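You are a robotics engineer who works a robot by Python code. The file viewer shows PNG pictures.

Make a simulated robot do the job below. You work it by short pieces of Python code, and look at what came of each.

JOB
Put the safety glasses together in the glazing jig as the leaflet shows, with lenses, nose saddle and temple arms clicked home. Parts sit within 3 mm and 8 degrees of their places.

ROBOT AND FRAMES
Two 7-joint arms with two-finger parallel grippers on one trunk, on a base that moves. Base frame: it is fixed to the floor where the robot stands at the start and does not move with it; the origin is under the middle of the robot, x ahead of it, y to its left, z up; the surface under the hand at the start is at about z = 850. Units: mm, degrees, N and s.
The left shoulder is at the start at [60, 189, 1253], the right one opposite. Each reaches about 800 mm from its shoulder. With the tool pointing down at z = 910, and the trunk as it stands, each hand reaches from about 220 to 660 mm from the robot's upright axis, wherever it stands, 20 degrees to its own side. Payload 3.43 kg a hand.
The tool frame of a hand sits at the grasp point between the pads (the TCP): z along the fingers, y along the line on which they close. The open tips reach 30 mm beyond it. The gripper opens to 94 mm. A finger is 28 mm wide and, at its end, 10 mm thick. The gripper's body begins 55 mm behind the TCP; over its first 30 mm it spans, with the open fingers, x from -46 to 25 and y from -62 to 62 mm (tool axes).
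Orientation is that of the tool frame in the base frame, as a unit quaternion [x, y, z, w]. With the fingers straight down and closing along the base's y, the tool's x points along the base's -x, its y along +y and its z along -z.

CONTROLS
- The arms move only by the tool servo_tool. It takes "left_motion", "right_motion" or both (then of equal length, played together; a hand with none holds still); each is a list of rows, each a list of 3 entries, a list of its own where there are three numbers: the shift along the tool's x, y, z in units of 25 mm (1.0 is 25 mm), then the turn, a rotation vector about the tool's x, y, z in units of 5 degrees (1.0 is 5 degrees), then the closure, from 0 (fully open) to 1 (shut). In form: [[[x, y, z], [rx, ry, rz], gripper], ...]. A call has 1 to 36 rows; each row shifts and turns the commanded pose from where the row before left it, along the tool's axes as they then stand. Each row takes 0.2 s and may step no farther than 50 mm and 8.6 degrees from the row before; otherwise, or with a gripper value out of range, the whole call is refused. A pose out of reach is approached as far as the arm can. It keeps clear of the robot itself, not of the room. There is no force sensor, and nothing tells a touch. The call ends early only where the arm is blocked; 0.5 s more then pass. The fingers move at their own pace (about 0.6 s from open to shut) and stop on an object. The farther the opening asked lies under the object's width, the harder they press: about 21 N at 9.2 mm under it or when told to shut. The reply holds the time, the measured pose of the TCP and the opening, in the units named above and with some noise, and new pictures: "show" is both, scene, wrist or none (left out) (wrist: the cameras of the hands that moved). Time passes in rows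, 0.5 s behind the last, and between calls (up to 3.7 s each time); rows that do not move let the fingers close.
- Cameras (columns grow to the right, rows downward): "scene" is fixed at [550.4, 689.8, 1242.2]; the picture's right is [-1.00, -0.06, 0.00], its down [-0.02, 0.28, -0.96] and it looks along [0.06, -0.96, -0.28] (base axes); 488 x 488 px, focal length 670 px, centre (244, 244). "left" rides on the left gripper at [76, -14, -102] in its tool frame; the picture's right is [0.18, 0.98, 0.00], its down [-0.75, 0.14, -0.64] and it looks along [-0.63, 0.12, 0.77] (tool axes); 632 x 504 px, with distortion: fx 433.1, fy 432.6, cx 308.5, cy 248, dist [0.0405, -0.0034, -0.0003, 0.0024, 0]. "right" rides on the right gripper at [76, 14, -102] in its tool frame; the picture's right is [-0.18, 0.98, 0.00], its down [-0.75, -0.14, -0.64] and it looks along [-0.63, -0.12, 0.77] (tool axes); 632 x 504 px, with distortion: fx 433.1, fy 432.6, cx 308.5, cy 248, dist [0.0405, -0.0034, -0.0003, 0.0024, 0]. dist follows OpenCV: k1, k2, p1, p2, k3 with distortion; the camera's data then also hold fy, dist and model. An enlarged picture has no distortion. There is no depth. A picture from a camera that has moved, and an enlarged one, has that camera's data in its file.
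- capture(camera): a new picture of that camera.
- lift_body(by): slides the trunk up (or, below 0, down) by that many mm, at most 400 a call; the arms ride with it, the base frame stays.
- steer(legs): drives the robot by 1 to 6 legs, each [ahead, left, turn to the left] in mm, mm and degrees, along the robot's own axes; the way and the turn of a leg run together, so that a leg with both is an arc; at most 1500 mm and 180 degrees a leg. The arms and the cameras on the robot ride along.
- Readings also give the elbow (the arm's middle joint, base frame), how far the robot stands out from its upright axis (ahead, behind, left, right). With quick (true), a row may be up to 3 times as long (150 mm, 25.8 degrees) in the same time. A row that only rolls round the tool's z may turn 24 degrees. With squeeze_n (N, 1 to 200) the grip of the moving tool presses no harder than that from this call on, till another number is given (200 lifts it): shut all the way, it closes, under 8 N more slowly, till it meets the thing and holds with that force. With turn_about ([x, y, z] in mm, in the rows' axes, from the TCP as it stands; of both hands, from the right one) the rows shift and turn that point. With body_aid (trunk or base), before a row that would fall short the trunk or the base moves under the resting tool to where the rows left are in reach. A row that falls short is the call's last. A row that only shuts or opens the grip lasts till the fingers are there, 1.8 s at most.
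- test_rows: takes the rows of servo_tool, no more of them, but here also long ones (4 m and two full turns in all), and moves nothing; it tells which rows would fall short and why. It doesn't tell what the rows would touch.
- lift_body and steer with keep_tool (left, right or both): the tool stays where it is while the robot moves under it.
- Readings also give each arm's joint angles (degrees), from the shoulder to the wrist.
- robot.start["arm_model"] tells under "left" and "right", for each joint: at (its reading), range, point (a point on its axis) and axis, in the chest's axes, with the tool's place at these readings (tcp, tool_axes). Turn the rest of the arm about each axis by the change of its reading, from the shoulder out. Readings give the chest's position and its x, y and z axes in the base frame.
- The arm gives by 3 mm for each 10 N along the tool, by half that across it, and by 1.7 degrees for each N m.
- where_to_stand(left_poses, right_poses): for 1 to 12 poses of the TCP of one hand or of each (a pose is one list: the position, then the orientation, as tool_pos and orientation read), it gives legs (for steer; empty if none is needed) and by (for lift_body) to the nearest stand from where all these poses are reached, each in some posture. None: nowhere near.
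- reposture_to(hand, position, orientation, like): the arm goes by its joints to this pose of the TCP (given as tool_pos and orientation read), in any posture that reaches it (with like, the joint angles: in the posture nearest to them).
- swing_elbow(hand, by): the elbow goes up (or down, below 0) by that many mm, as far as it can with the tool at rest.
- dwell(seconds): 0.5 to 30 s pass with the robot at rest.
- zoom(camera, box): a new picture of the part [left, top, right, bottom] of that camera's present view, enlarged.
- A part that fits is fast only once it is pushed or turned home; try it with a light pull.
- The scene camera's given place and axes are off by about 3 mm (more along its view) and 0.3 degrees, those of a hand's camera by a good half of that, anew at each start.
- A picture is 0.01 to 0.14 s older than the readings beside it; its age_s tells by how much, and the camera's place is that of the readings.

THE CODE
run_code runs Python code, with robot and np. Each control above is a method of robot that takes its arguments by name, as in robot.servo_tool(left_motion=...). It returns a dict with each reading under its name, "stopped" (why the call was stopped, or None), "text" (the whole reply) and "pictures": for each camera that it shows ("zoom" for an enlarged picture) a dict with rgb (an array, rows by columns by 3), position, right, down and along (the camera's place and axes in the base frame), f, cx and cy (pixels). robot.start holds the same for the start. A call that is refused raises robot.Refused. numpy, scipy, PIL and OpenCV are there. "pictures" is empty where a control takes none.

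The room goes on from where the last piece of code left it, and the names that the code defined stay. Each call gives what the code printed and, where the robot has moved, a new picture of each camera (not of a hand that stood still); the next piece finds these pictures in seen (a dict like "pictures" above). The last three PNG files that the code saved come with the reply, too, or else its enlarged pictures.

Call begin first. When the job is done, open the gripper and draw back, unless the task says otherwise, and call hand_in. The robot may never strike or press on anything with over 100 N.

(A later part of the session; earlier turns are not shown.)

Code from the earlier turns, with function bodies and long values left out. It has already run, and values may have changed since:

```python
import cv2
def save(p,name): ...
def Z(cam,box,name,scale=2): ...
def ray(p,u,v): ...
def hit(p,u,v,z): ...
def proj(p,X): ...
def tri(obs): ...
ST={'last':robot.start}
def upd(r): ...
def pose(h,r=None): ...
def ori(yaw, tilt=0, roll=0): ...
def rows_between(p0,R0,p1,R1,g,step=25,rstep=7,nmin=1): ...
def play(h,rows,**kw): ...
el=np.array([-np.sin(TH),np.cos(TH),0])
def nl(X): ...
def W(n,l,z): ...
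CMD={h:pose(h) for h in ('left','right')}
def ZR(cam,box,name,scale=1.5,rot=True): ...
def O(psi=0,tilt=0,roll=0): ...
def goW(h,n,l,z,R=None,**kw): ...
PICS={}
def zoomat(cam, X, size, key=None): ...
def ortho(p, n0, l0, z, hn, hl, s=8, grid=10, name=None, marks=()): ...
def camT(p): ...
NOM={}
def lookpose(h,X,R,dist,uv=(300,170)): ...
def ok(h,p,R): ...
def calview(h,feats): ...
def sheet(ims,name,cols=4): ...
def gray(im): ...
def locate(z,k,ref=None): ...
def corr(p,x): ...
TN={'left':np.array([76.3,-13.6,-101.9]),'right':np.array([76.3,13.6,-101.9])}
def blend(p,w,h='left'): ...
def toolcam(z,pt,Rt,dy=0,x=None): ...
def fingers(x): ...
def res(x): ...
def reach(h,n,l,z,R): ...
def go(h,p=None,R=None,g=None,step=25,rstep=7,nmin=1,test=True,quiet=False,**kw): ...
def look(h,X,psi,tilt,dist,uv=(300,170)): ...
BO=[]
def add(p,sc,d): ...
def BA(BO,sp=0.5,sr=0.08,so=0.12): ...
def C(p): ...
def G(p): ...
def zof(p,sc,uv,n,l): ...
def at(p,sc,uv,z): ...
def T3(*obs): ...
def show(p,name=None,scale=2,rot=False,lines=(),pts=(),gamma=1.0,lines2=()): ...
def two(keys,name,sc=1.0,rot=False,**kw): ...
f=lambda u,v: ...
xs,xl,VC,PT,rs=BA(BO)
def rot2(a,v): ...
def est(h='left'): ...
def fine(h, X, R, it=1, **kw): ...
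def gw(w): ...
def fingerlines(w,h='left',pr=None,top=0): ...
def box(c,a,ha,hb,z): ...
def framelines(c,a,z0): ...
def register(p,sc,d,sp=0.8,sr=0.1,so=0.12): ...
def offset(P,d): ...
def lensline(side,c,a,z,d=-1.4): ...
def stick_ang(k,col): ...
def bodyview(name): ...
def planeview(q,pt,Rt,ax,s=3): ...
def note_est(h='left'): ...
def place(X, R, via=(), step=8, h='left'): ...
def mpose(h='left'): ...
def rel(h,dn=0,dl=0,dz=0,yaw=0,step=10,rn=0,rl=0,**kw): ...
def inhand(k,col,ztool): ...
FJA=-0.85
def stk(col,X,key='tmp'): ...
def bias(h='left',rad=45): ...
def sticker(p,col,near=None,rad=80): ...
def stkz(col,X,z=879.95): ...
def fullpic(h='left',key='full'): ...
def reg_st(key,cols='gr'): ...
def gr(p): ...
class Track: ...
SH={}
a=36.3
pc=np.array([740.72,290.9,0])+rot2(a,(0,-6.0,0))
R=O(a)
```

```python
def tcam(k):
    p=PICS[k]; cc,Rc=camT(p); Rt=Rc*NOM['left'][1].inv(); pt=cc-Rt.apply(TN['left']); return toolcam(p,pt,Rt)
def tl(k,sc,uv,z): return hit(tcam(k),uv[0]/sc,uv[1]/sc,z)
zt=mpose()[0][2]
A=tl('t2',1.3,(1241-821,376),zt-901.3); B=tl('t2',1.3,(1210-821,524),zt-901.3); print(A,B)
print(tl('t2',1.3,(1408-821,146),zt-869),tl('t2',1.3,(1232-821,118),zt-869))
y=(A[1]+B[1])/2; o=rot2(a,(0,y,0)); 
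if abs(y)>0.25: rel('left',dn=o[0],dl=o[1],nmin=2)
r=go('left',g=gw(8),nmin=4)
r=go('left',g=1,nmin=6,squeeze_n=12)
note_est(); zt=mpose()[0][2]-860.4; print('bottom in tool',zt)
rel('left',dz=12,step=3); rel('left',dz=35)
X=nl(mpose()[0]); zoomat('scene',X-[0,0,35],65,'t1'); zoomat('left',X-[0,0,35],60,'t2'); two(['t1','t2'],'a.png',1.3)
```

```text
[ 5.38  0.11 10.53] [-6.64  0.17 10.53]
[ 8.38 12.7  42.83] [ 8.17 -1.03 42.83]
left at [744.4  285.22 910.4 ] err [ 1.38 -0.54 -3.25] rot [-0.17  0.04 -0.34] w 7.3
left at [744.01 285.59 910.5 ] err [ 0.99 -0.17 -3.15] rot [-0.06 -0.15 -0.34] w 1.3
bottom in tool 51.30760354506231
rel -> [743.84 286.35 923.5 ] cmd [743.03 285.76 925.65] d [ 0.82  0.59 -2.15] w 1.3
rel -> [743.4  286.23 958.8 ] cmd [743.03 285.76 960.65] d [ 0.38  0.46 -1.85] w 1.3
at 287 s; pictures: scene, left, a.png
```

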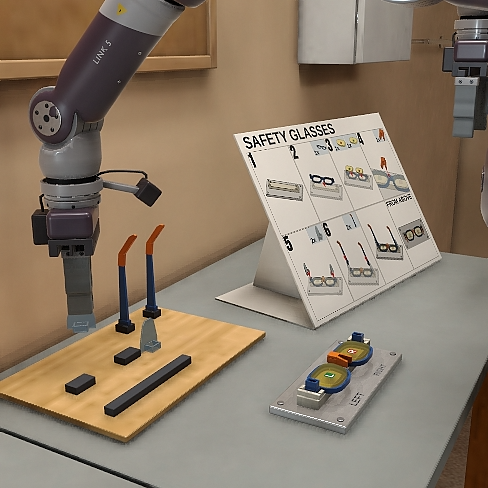

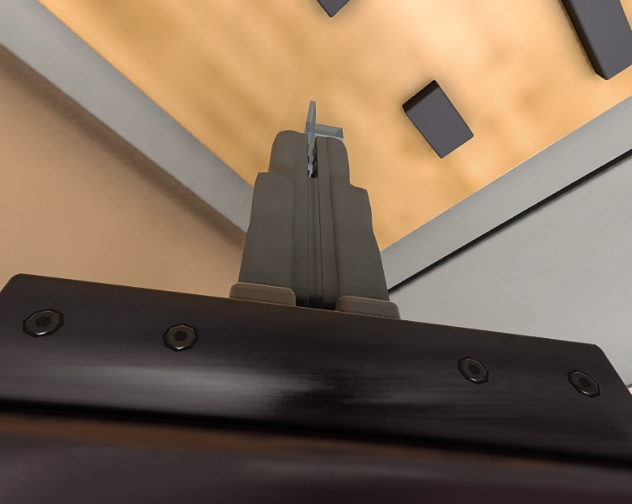

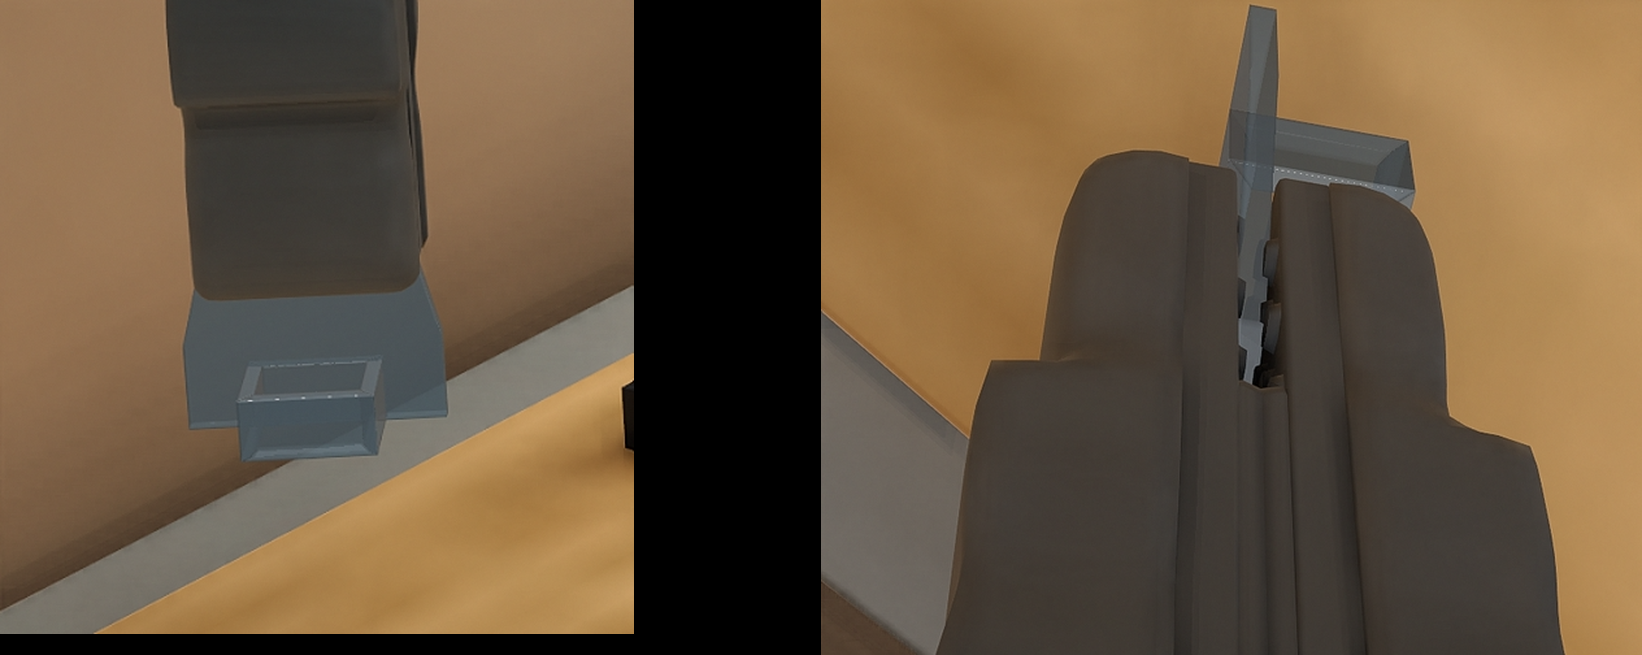

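```python
print(tl('t2',1.3,(1409-821,141),zt),tl('t2',1.3,(1415-821,192),zt-8.4))
PT['gj']=stkz('g',(451.8,205,880)); PT['rj']=stkz('r',(450.8,134,880),880.05); print(PT['gj'],PT['rj'])
FJ=(PT['gj']+PT['rj'])/2+rot2(FJA,(5.9,0,0)); print(FJ)
SK={'L':FJ+rot2(FJA,(0,70.5,0)),'R':FJ+rot2(FJA,(0,-70.5,0))}
r=goW('left',600,260,985,O(15),step=20)
R=O(FJA); t=SK['R']+rot2(FJA,(-0.5,-5.85,0))
r=goW('left',t[0],t[1],975,R,step=20)
place((t[0],t[1],888.8+zt+4),R,via=[(0,0,22),(0,0,15),(0,0,9),(0,0,4)])
zoomat('scene',(456,97,892),60,'t1'); zoomat('left',(456,99,890),50,'t2')
show(G('t1'),'a.png',2); show(G('t2'),'b.png',1.7);
```

```text
[ 7.82 12.9  51.31] [ 7.67 12.85 42.91]
[451.87 204.91 879.95] [450.85 133.91 880.05]
[457.26 169.32 880.  ]
left at [599.73 261.12 982.6 ] err [-0.27  1.12 -2.4 ] rot [ 0.04 -0.11 -0.1 ] w 1.3
left at [455.16  94.62 973.2 ] err [-0.48  1.63 -1.8 ] rot [-0.06 -0.25 -0.39] w 1.3
now [456.65  92.46 944.12] mean-based [455.8   92.9  944.11] sd [0.59 0.43 0.34] 6 rot [-0.42  0.12  0.32] w 1.3
at 296 s; pictures: scene, left, a.png, b.png
```

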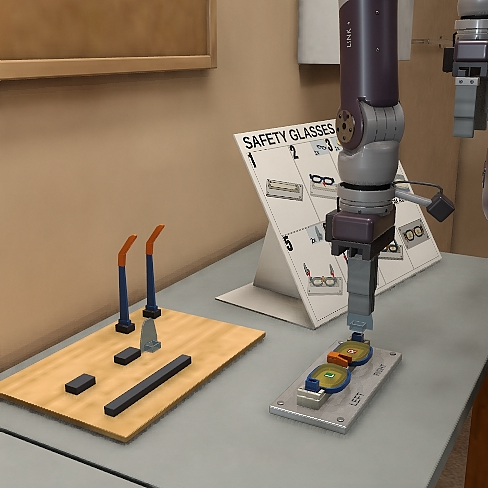

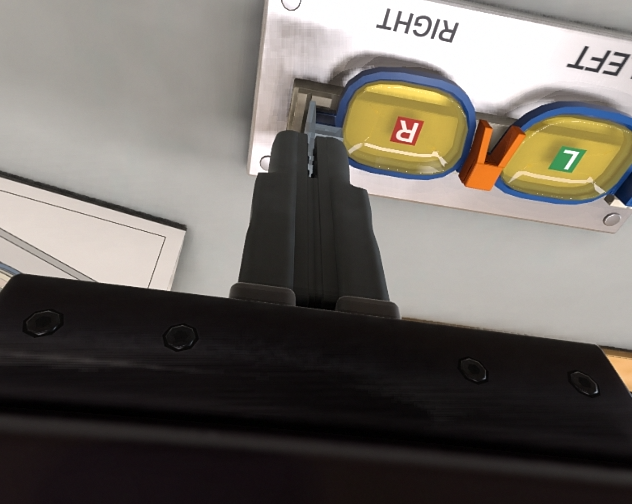

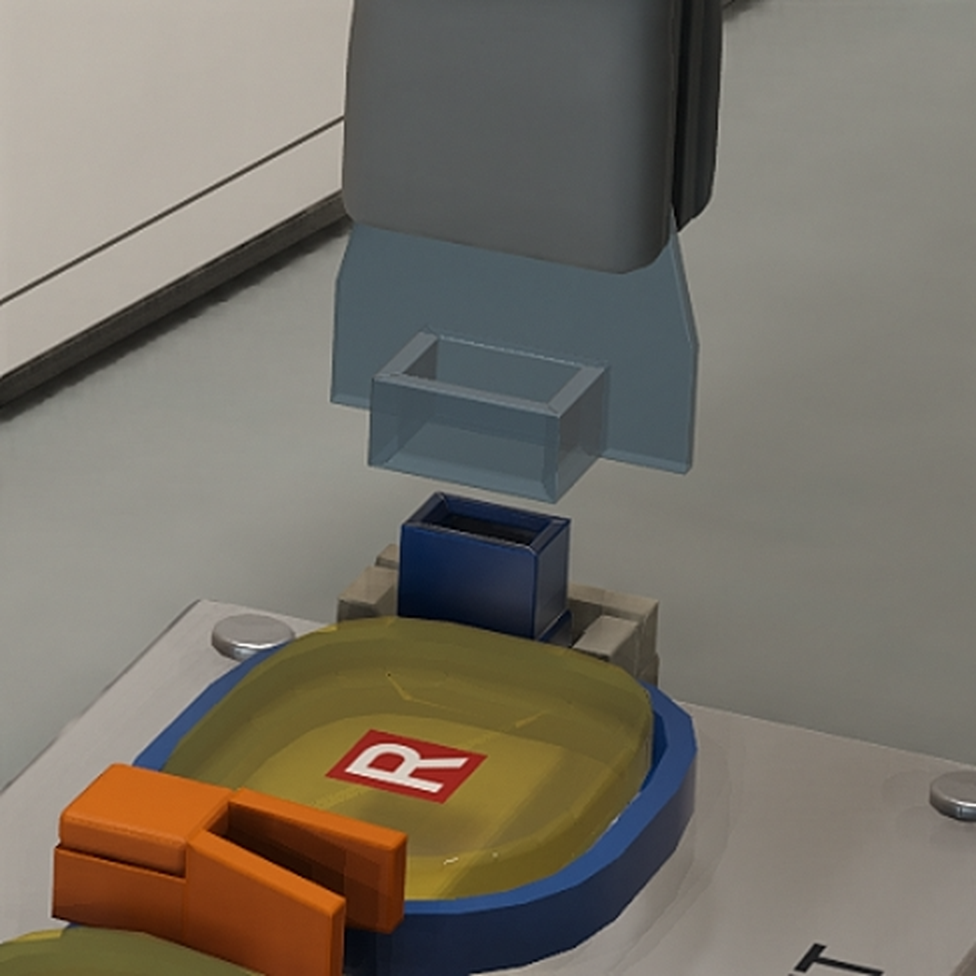

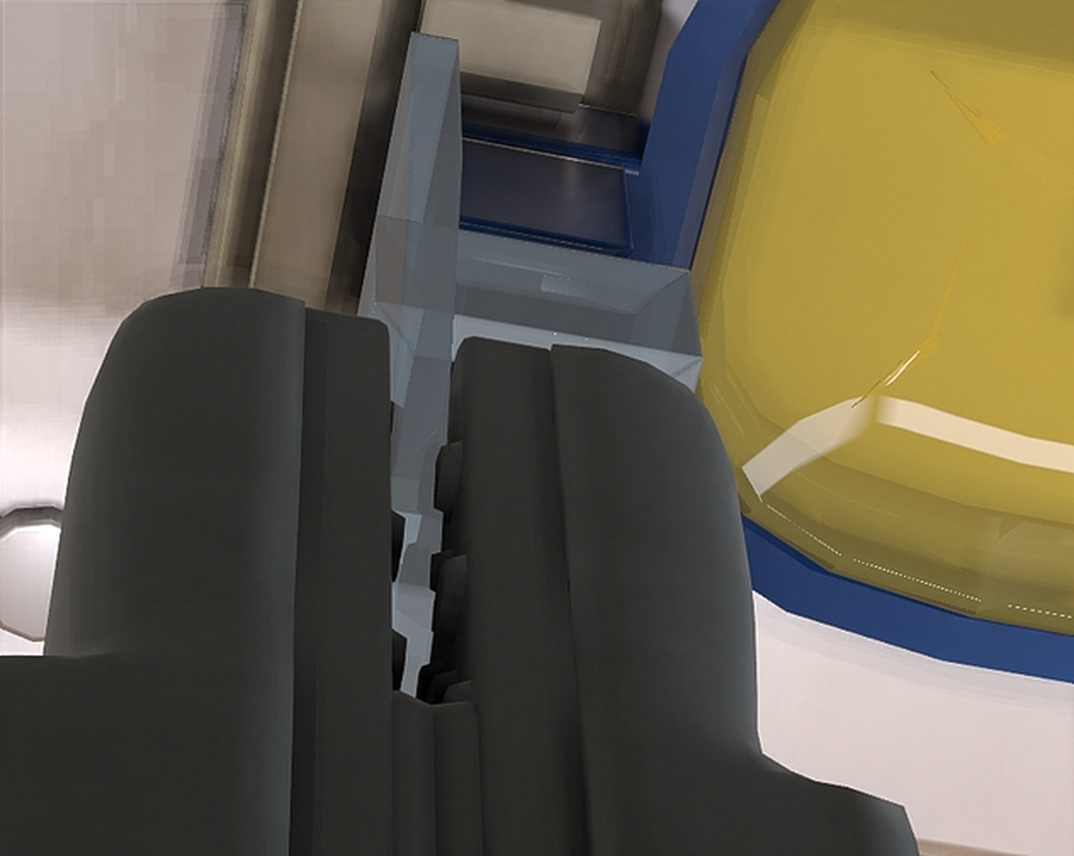

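```python
reg_st('t2','r')
c1=T3(('t1',2,(555,503)),('t2',1.7,(692,269))); c2=T3(('t1',2,(557,416)),('t2',1.7,(703,357))); s1=T3(('t1',2,(537,549)),('t2',1.7,(634,251)))
print(c1,c2,s1)
cb=[at('t1',2,uv,c1[0][2]) for uv in [(555,503),(368,464)]]; sb=[at('t1',2,uv,s1[0][2]) for uv in [(537,549),(401,524),(571,518),(438,493)]]
print(cb,sb)
cc=c1[0]+rot2(FJA,(8.9,-6.9,0)); ss=s1[0]+rot2(FJA,(6.5,-4.5,0)); print('collar',cc,'socket',ss,np.mean(sb,0),'move',ss-cc)
```

```text
reg [ 0.47 -0.03 -0.12  0.    0.02  0.01] res [ 0.01 -0.  ]
(array([447.89, 105.34, 894.67]), [0.14, 0.14]) (array([448.06, 105.35, 903.03]), [0.23, 0.23]) (array([449.93, 103.5 , 889.02]), [0.13, 0.13])
[array([448.05, 105.23, 894.67]), array([465.76, 105.14, 894.67])] [array([450.08, 103.4 , 889.02]), array([462.72, 104.11, 889.02]), array([449.64,  95.39, 889.02]), array([462.13,  95.93, 889.02])]
collar [456.68  98.31 894.67] socket [456.36  98.9  889.02] [456.14  99.71 889.02] move [-0.32  0.59 -5.65]
at 296 s; pictures: 935_zoom.png
```

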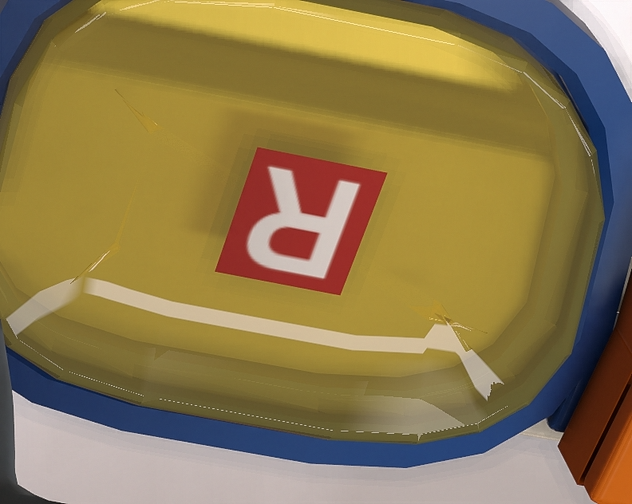

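```python
trk=Track((456,97,892),60,(450,105.3,903),16)
rel('left',dn=-0.4,dl=0.6,dz=-4.6,step=1.5); print(trk('t1'))
zoomat('left',(456,99,890),50,'t2'); two(['t1','t2'],'a.png',1.3)
for i in range(3):
    rel('left',dz=-1.3,nmin=2); print(trk('t1'))
zoomat('left',(456,99,890),50,'t2'); two(['t1','t2'],'b.png',1.3)
```

```text
rel -> [454.66  94.33 939.65] cmd [455.84  92.29 941.76] d [-1.18  2.04 -2.11] w 1.3
(array([-0.56,  0.  , -4.92]), 0.98)
rel -> [455.01  93.51 938.75] cmd [455.84  92.29 940.46] d [-0.83  1.23 -1.71] w 1.3
(array([-0.87,  0.  , -6.39]), 0.97)
rel -> [455.07  93.64 938.65] cmd [455.84  92.29 939.16] d [-0.77  1.35 -0.51] w 1.3
(array([-0.76,  0.  , -6.65]), 0.97)
rel -> [455.07  93.65 938.63] cmd [455.84  92.29 937.86] d [-0.77  1.36  0.77] w 1.3
(array([-0.7 , -0.  , -6.78]), 0.95)
at 299 s; pictures: scene, left, a.png, b.png
```

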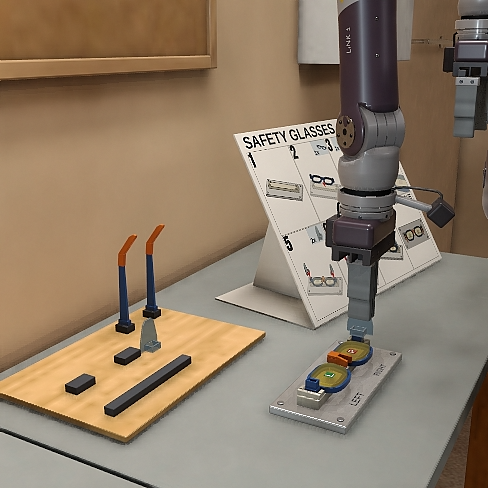

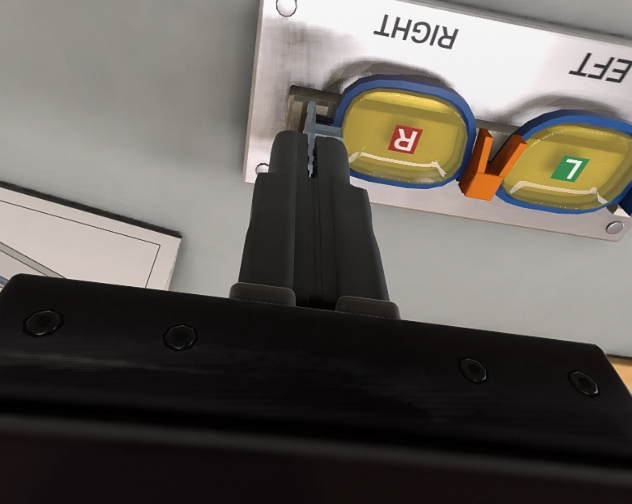

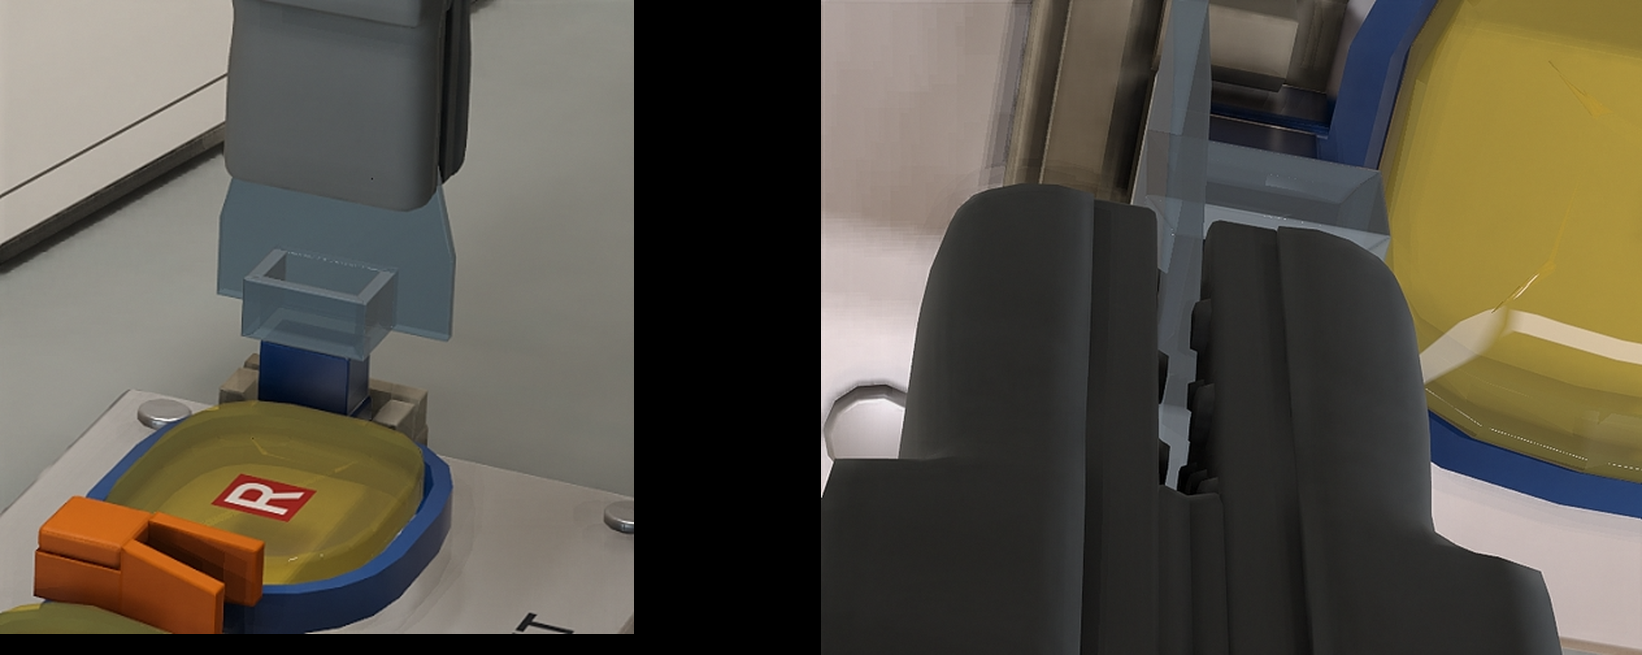

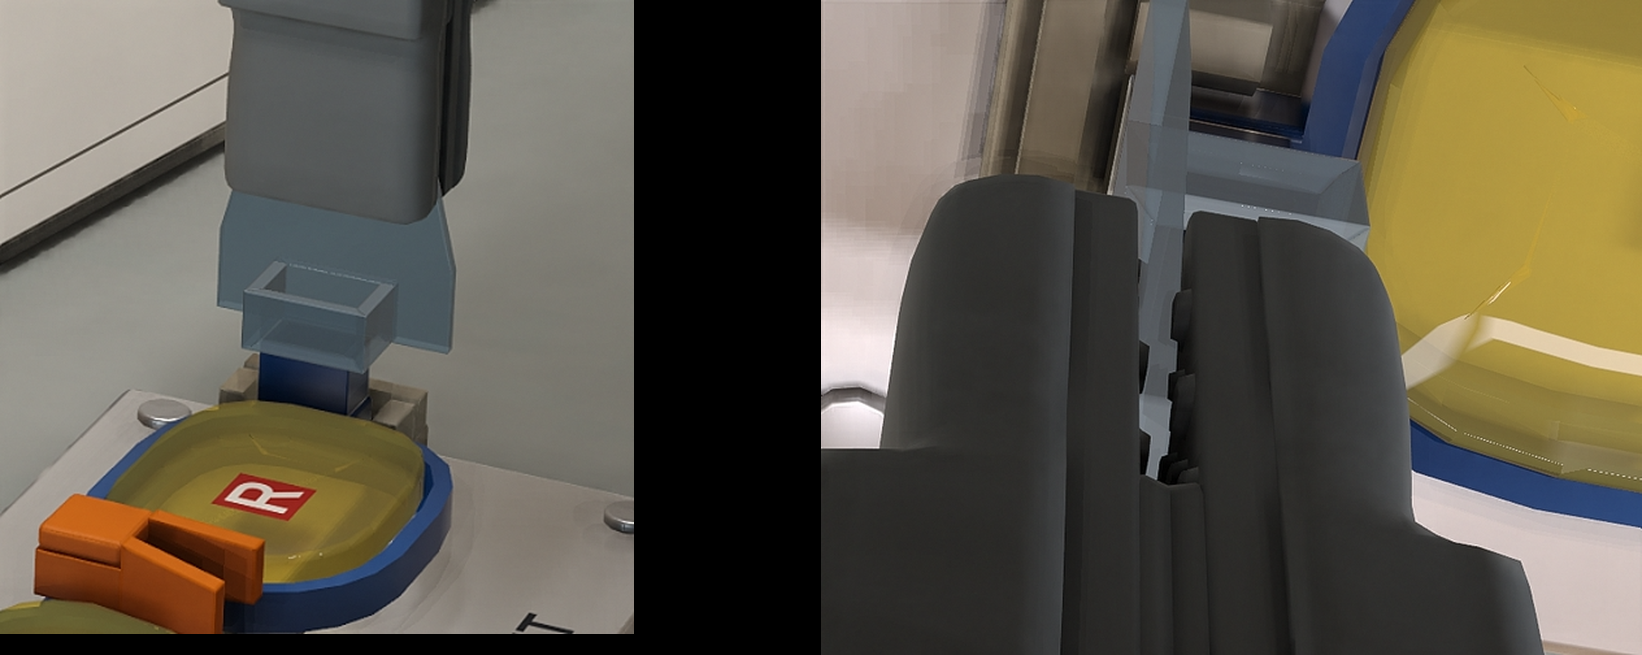

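```python
rel('left',dz=4.5,step=1.5); print(trk('t1'))
zoomat('left',(452,99,888),50,'t2'); reg_st('t2','r')
def crop(k,name,X,size,out=950,**kw):
    q=G(k); u,v=proj(q,W(*X))[0]; hw=size/2*q['f']/np.linalg.norm(W(*X)-q['position']); s=out/(2*hw)
    o=dict(q); M=np.array([[s,0,-(u-hw)*s+(s-1)/2],[0,s,-(v-hw)*s+(s-1)/2]])
    o['rgb']=cv2.warpAffine(np.asarray(q['rgb']).astype(np.uint8),M,(out,out),flags=cv2.INTER_CUBIC)
    o['f']=q['f']*s; o['cx']=(q['cx']-(u-hw))*s; o['cy']=(q['cy']-(v-hw))*s; o['done']=True; PICS[name]=o; return o
def G(p):
    p=PICS[p] if isinstance(p,str) else p
    return p if p.get('done') else C(p)
crop('t1','c1',(456,99,890),36); crop('t2','c2',(452,99,888),26)
two(['c1','c2'],'a.png',1,gamma=0.7)
```

```text
rel -> [454.55  93.97 941.85] cmd [455.84  92.29 942.36] d [-1.29  1.68 -0.51] w 1.3
(array([-0.74,  0.  , -4.4 ]), 0.95)
reg [-0.55  0.09  0.15 -0.01 -0.03 -0.01] res [-0.01  0.  ]
at 300 s; pictures: scene, a.png
```

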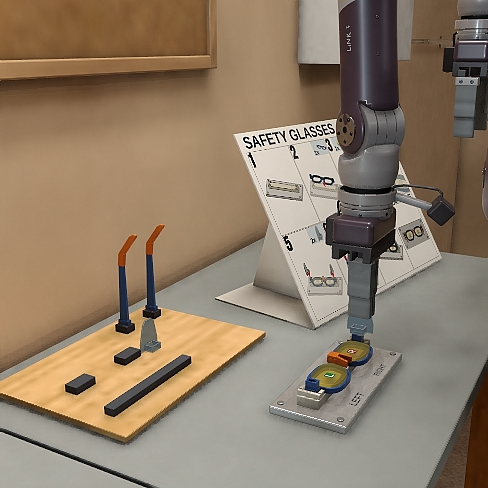

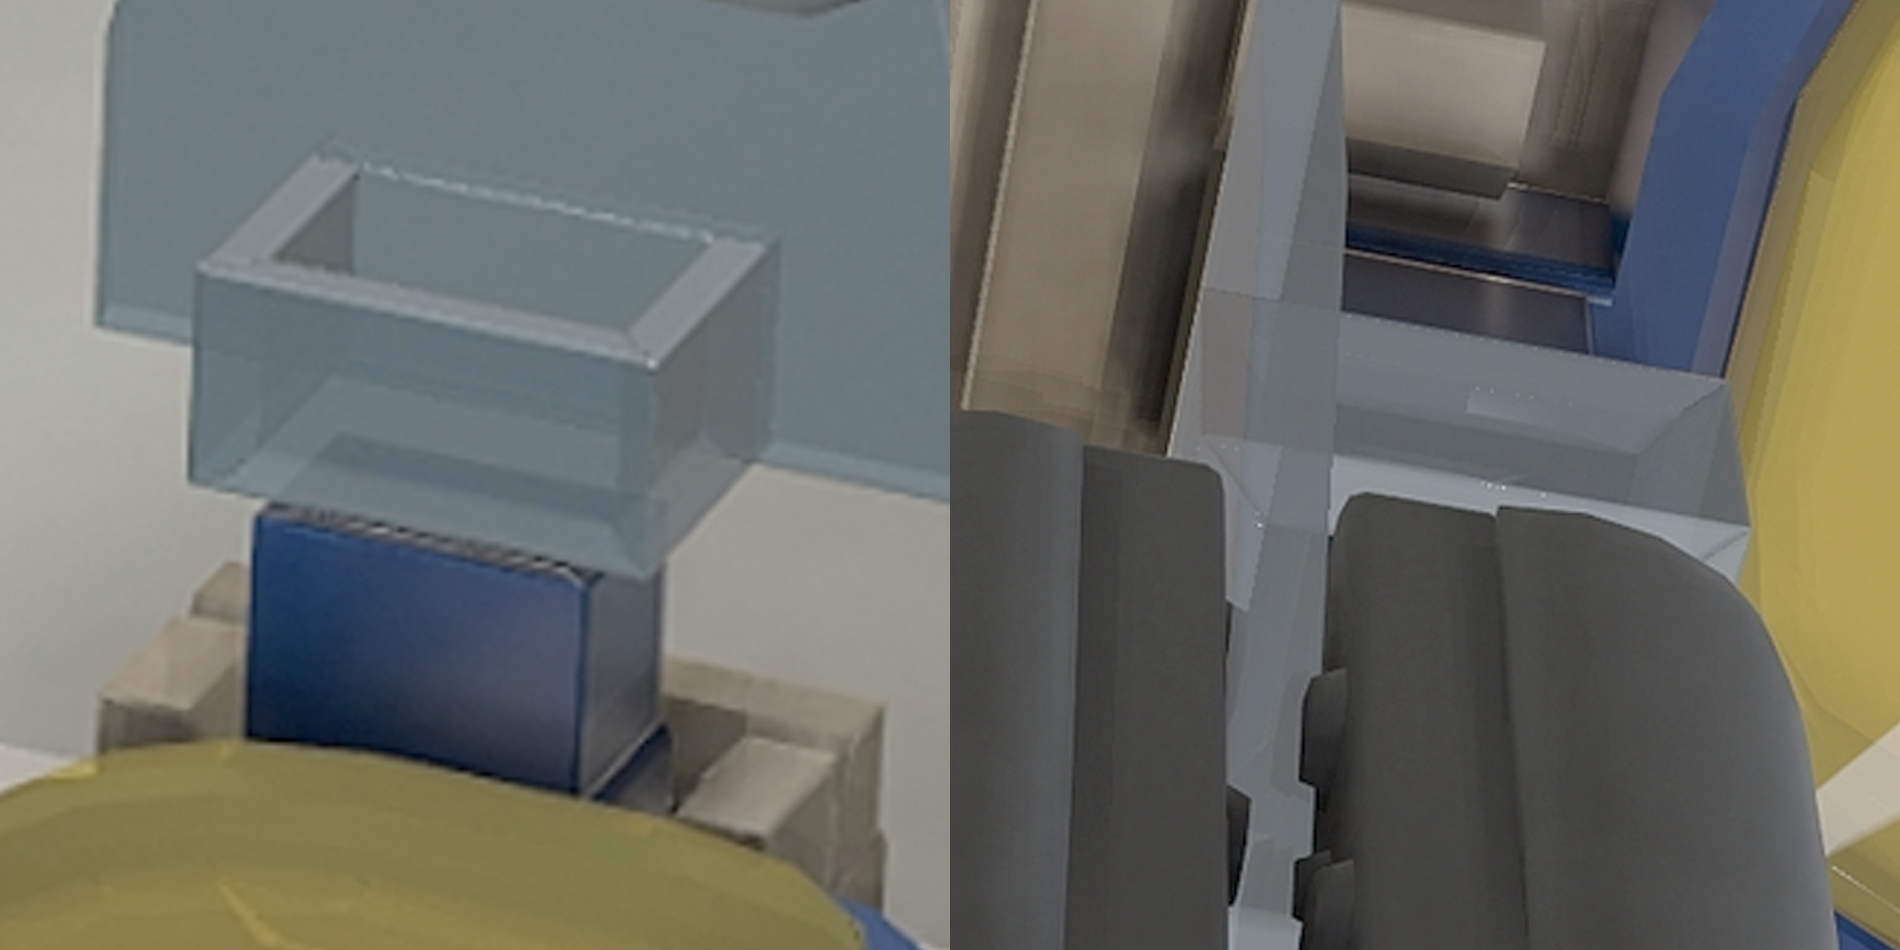

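```python
c1=T3(('c1',1,(646,580)),('c2',1,(775,380))); c2=T3(('c1',1,(651,365)),('c2',1,(800,526))); print(c1,c2)
print('collar outer back',at('c2',1,(253,288),c1[0][2]),T3(('c1',1,(779,238)),('c2',1,(252,440))))
print('socket base',at('c2',1,(637,296),879.85),'top',at('c1',1,(584,586),888.9),at('c1',1,(254,514),888.9))
o,d=ray(G('c1'),584,586)
for l in (103,103.5,104): print(nl(o+d*(l-o@el)/(d@el)))
print('collar far',at('c1',1,(189,481),c1[0][2]),at('c1',1,(195,268),c2[0][2]))
```

```text
(array([447.02, 105.87, 890.42]), [0.02, 0.02]) (array([447.12, 106.03, 898.92]), [0.14, 0.14])
collar outer back [446.87  92.18 890.42] (array([447.09,  92.26, 898.82]), [0.04, 0.04])
socket base [449.81 103.24 879.85] top [449.92 104.18 888.9 ] [462.76 103.93 888.9 ]
[450.3  103.   888.35]
[450.14 103.5  888.58]
[449.98 104.   888.82]
collar far [464.78 105.54 890.42] [464.94 105.58 898.92]
at 300 s; pictures: none, as the robot has not moved
```

```python
rel('left',dn=0.55,dz=-1.5,nmin=2); print(trk('t1'))
last=None
for i in range(5):
    rel('left',dz=-1.2,nmin=2); d,sc=trk('t1'); print(d,sc)
zoomat('left',(452,99,888),50,'t2'); two(['t1','t2'],'a.png',1.3)
```

```text
rel -> [455.48  94.17 939.14] cmd [456.39  92.29 940.86] d [-0.91  1.88 -1.72] w 1.3
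(array([-0.17,  0.  , -5.6 ]), 0.98)
rel -> [455.41  93.4  938.26] cmd [456.39  92.29 939.66] d [-0.98  1.12 -1.4 ] w 1.3
[-0.11  0.   -6.62] 0.96
rel -> [455.58  94.13 938.89] cmd [456.39  92.29 938.46] d [-0.81  1.84  0.42] w 1.3
[-0.25 -0.   -7.82] 0.93
rel -> [455.04  94.07 937.22] cmd [456.39  92.29 937.26] d [-1.35  1.79 -0.04] w 1.3
[-0.03  0.   -8.71] 0.95
rel -> [455.58  93.55 935.42] cmd [456.39  92.29 936.06] d [-0.81  1.26 -0.64] w 1.3
[ -0.49   0.   -10.07] 0.94
rel -> [455.64  93.57 933.09] cmd [456.39  92.29 934.86] d [-0.75  1.28 -1.77] w 1.3
[ 8.7   0.   30.01] 0.64
at 304 s; pictures: scene, left, a.png
```

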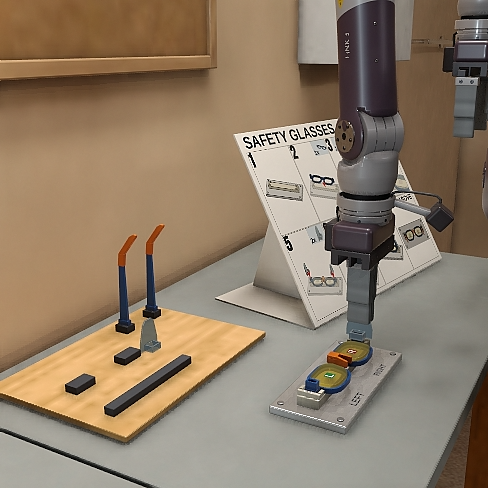

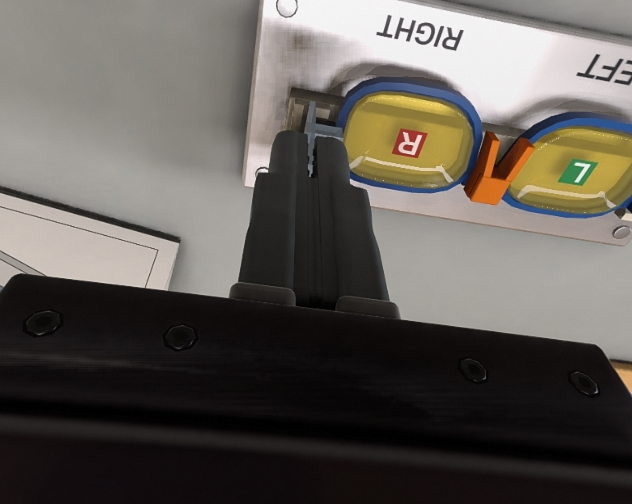

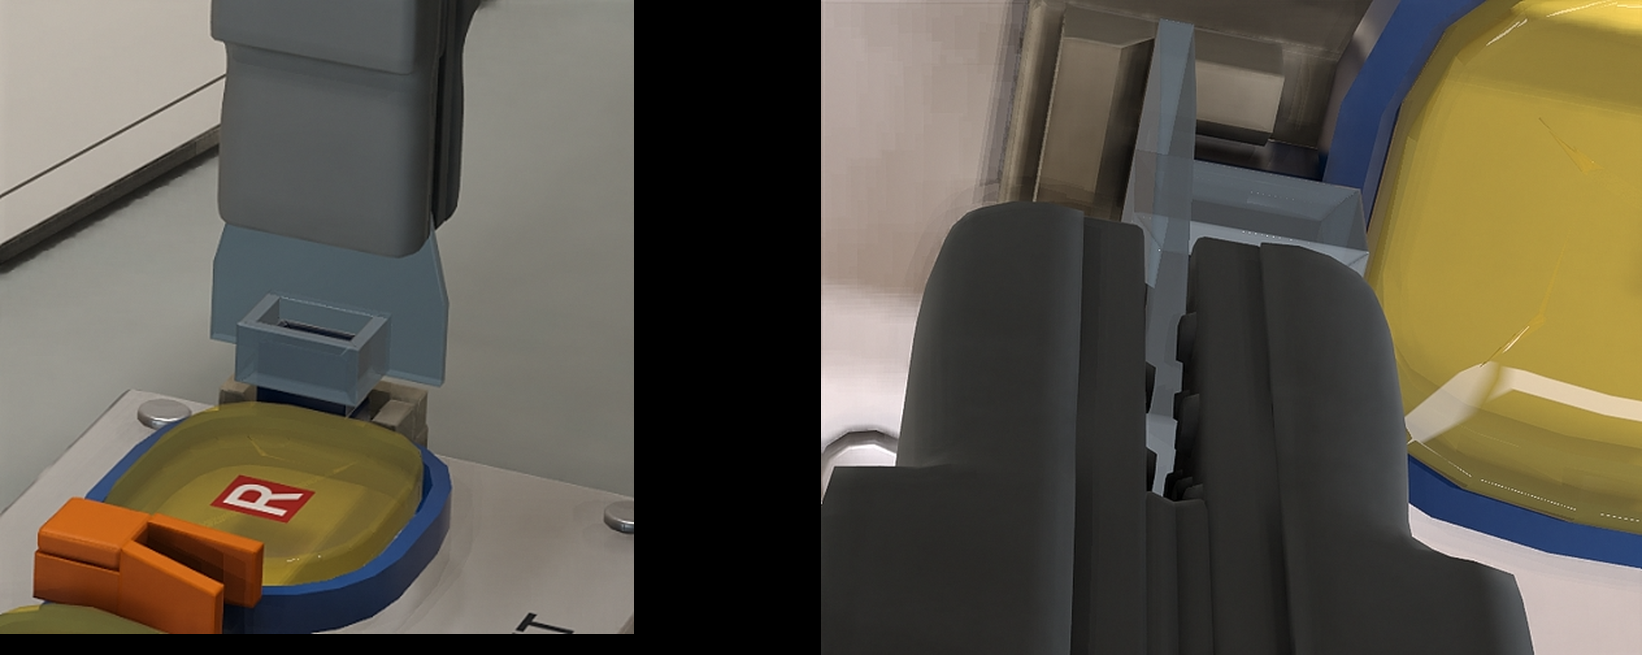

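```python
trk=Track((456,97,892),60,(443,100,905),22)
for i in range(4):
    rel('left',dz=-1.2,nmin=2); print(trk('t1'))
zoomat('left',(452,99,888),50,'t2'); two(['t1','t2'],'a.png',1.3)
```

```text
rel -> [455.44  93.49 932.38] cmd [456.39  92.29 933.66] d [-0.95  1.2  -1.28] w 1.3
(array([-0.45,  0.  , -0.73]), 0.98)
rel -> [455.21  94.23 931.22] cmd [456.39  92.29 932.46] d [-1.18  1.94 -1.24] w 1.3
(array([-0.65,  0.  , -1.41]), 0.99)
rel -> [454.75  94.3  929.86] cmd [456.39  92.29 931.26] d [-1.64  2.01 -1.4 ] w 1.3
(array([-0.37,  0.  , -3.09]), 0.99)
rel -> [454.97  94.16 929.56] cmd [456.39  92.29 930.06] d [-1.42  1.87 -0.5 ] w 1.3
(array([-0.22,  0.  , -3.82]), 0.99)
at 306 s; pictures: scene, left, a.png
```

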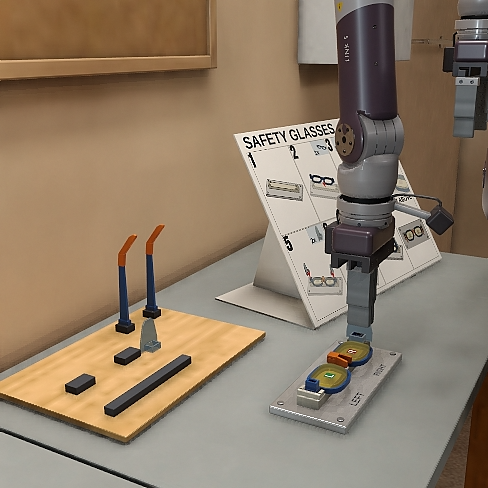

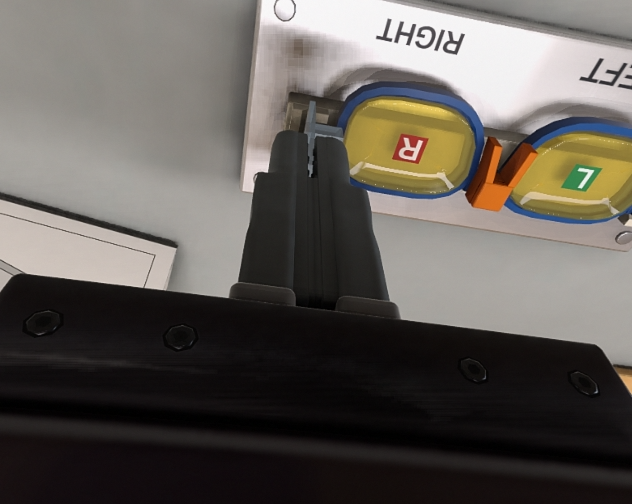

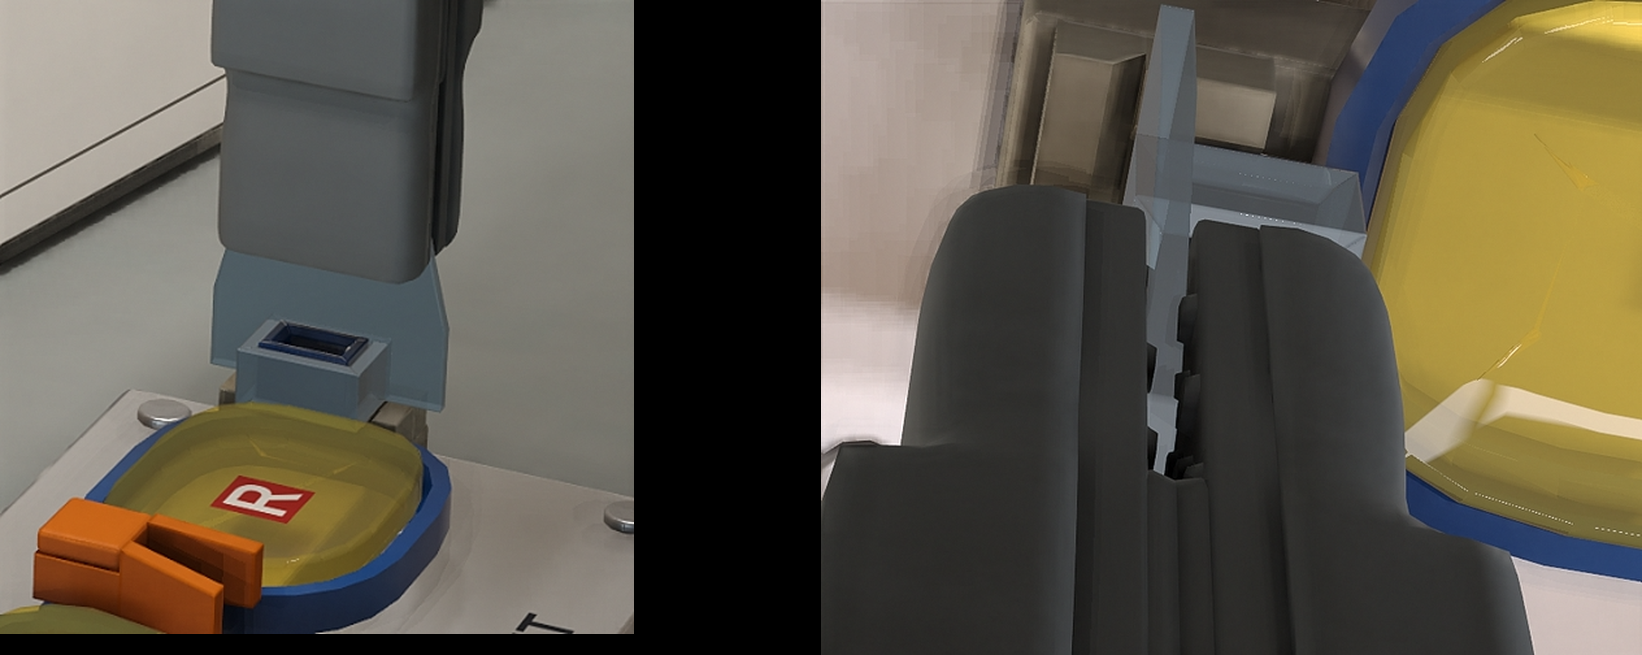

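```python
rel('left',dz=-1.2,nmin=2); print(trk('t1'))
rel('left',dz=1.2,nmin=2)
r=go('left',g=gw(22),nmin=5); assert ST['last']['left_width']>18
rel('left',dz=45,step=8)
zoomat('scene',(456,97,892),60,'t0')
a=-91.5; pc=np.array([699.2,213.7,0])+rot2(a,(-6,0,0)); print(pc); R=O(a)
r=goW('left',560,200,985,O(-40),step=20)
r=goW('left',pc[0]-25,pc[1]+10,975,R,g=gw(18))
place((pc[0],pc[1],912),R,via=[(-20,10,42),(-8,5,32),(0,3,24),(0,1,12),(0,0,5)])
pt,Rt=mpose()
for k in ('a1tm','a1tp','a1kp'): print(k,Rt.inv().apply(W(*PT[k])-pt))
zoomat('scene',(pc[0],pc[1],885),65,'t1'); zoomat('left',(pc[0],pc[1]-6,885),60,'t2'); two(['t0','t1','t2'],'a.png',1.0)
```

```text
rel -> [455.66  94.02 929.71] cmd [456.39  92.29 928.86] d [-0.73  1.73  0.85] w 1.3
(array([ 0.06,  0.  , -3.62]), 0.97)
rel -> [455.78  94.08 929.72] cmd [456.39  92.29 930.06] d [-0.61  1.79 -0.34] w 1.3
left at [455.78  94.69 928.9 ] err [-0.61  2.41 -1.16] rot [-0.1  -0.54 -0.12] w 22.0
rel -> [455.38  93.8  975.35] cmd [456.39  92.29 975.06] d [-1.01  1.52  0.29] w 22.0
[699.36 219.7    0.  ]
left at [560.05 202.13 983.6 ] err [ 0.05  2.13 -1.4 ] rot [-0.24 -0.08 -0.5 ] w 22.0
left at [674.61 229.51 975.5 ] err [ 0.26 -0.19  0.5 ] rot [ 0.03 -0.16 -0.57] w 18.2
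now [699.61 219.46 912.23] mean-based [699.58 219.8  912.14] sd [0.56 0.19 0.35] 5 rot [-0.26  0.07 -0.3 ] w 18.2
a1tm [-35.82  33.95 -90.05]
a1tp [-32.25  34.07 -89.92]
a1kp [-31.3   54.73 -61.56]
at 319 s; pictures: scene, left, a.png
```

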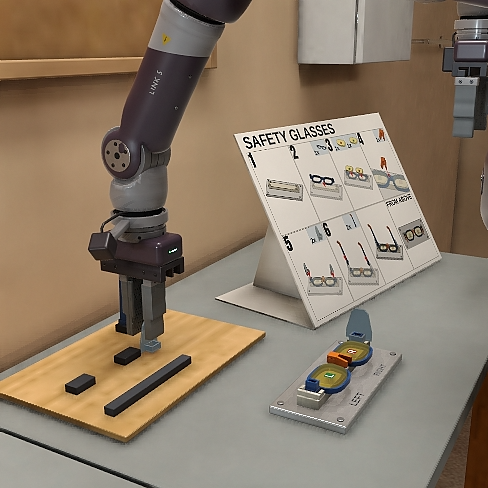

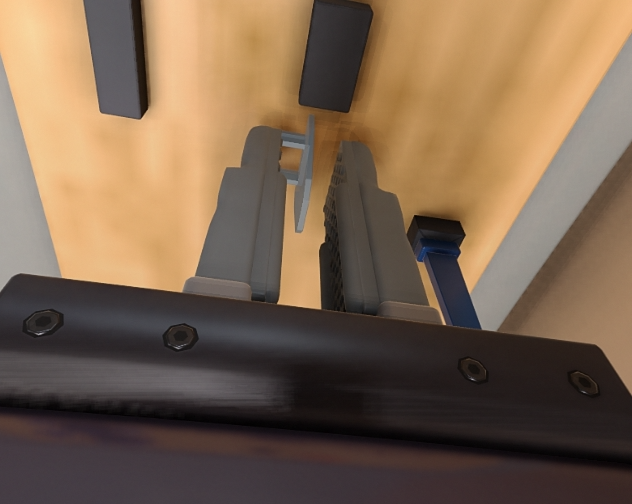

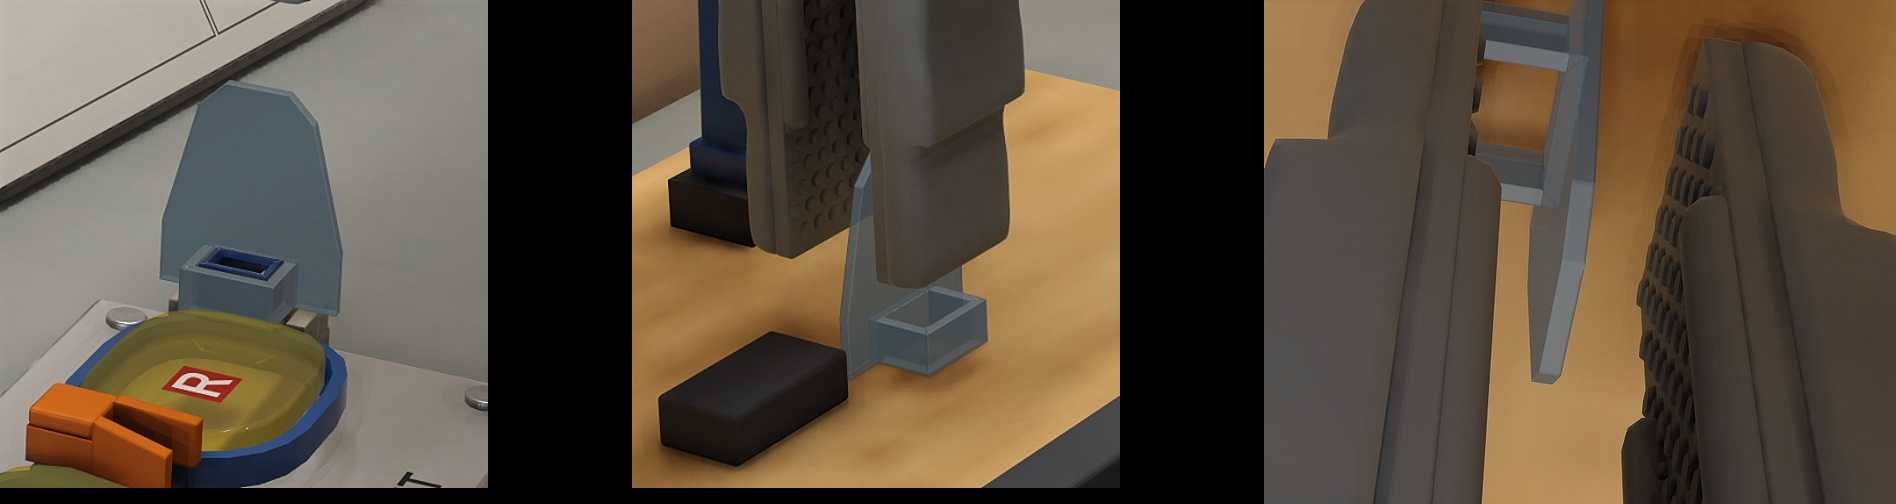

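```python
zt=mpose()[0][2]
A=tl('t2',1,(310,264),zt-901.5); B=tl('t2',1,(286,374),zt-901.5); print(A,B)
y=(A[1]+B[1])/2; o=rot2(a,(0,y,0)); 
if abs(y)>0.25: rel('left',dn=o[0],dl=o[1],nmin=2)
r=go('left',g=gw(8),nmin=4)
r=go('left',g=1,nmin=6,squeeze_n=12)
note_est(); zt=mpose()[0][2]-860.7; print('bottom in tool',zt)
assert ST['last']['left_width']<3
rel('left',dz=14,step=3); rel('left',dn=-30,dl=10,dz=20); rel('left',dz=35)
r=goW('left',560,240,990,O(-45),step=20)
PT['gj']=stkz('g',(451.8,205,880)); PT['rj']=stkz('r',(450.8,134,880),880.05); print(PT['gj'],PT['rj'])
FJ=(PT['gj']+PT['rj'])/2+rot2(FJA,(5.9,0,0)); SK={'L':FJ+rot2(FJA,(0,70.5,0)),'R':FJ+rot2(FJA,(0,-70.5,0))}
R=O(FJA); t=SK['L']+rot2(FJA,((A[0]+B[0])/2,6.0,0)); print(t)
r=goW('left',t[0],t[1],975,R,step=20)
place((t[0],t[1],888.8+zt+3),R,via=[(0,0,22),(0,0,15),(0,0,9),(0,0,4)])
zoomat('scene',(458,240,892),60,'t1'); zoomat('left',(454,240,890),50,'t2'); reg_st('t2','g')
crop('t1','c1',(458,241,892),44); crop('t2','c2',(452,241,888),30)
two(['c1','c2'],'a.png',1,gamma=0.7)
```

```text
[-0.32  0.65 10.64] [-12.23   0.66  10.64]
rel -> [700.89 220.42 911.78] cmd [699.34 218.95 912.72] d [ 1.55  1.47 -0.94] w 18.2
left at [700.24 219.28 912.  ] err [ 0.9   0.33 -0.72] rot [ 0.01  0.12 -0.32] w 8.5
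left at [699.84 219.65 912.  ] err [ 0.5   0.7  -0.72] rot [ 0.01 -0.3  -0.17] w 1.2
bottom in tool 51.41908513007672
rel -> [699.83 219.84 926.35] cmd [699.34 218.95 926.72] d [ 0.49  0.89 -0.37] w 1.2
rel -> [668.52 230.01 946.99] cmd [669.34 228.95 946.72] d [-0.82  1.06  0.27] w 1.2
rel -> [668.04 229.35 981.01] cmd [669.34 228.95 981.72] d [-1.31  0.4  -0.72] w 1.2
left at [558.67 240.1  989.  ] err [-1.33  0.1  -1.  ] rot [-0.27 -0.19 -0.21] w 1.2
[451.69 205.36 879.95] [450.87 134.37 880.05]
[452.04 246.37 880.  ]
left at [451.34 246.43 974.4 ] err [-0.7   0.07 -0.6 ] rot [ 0.16 -0.2  -0.5 ] w 1.2
now [451.87 247.35 943.62] mean-based [452.01 246.53 943.29] sd [0.61 0.8  0.64] 6 rot [ 0.13 -0.04  0.34] w 1.2
reg [-0.42  0.08 -0.08 -0.   -0.02 -0.01] res [-0.01  0.  ]
at 336 s; pictures: scene, left, a.png
```

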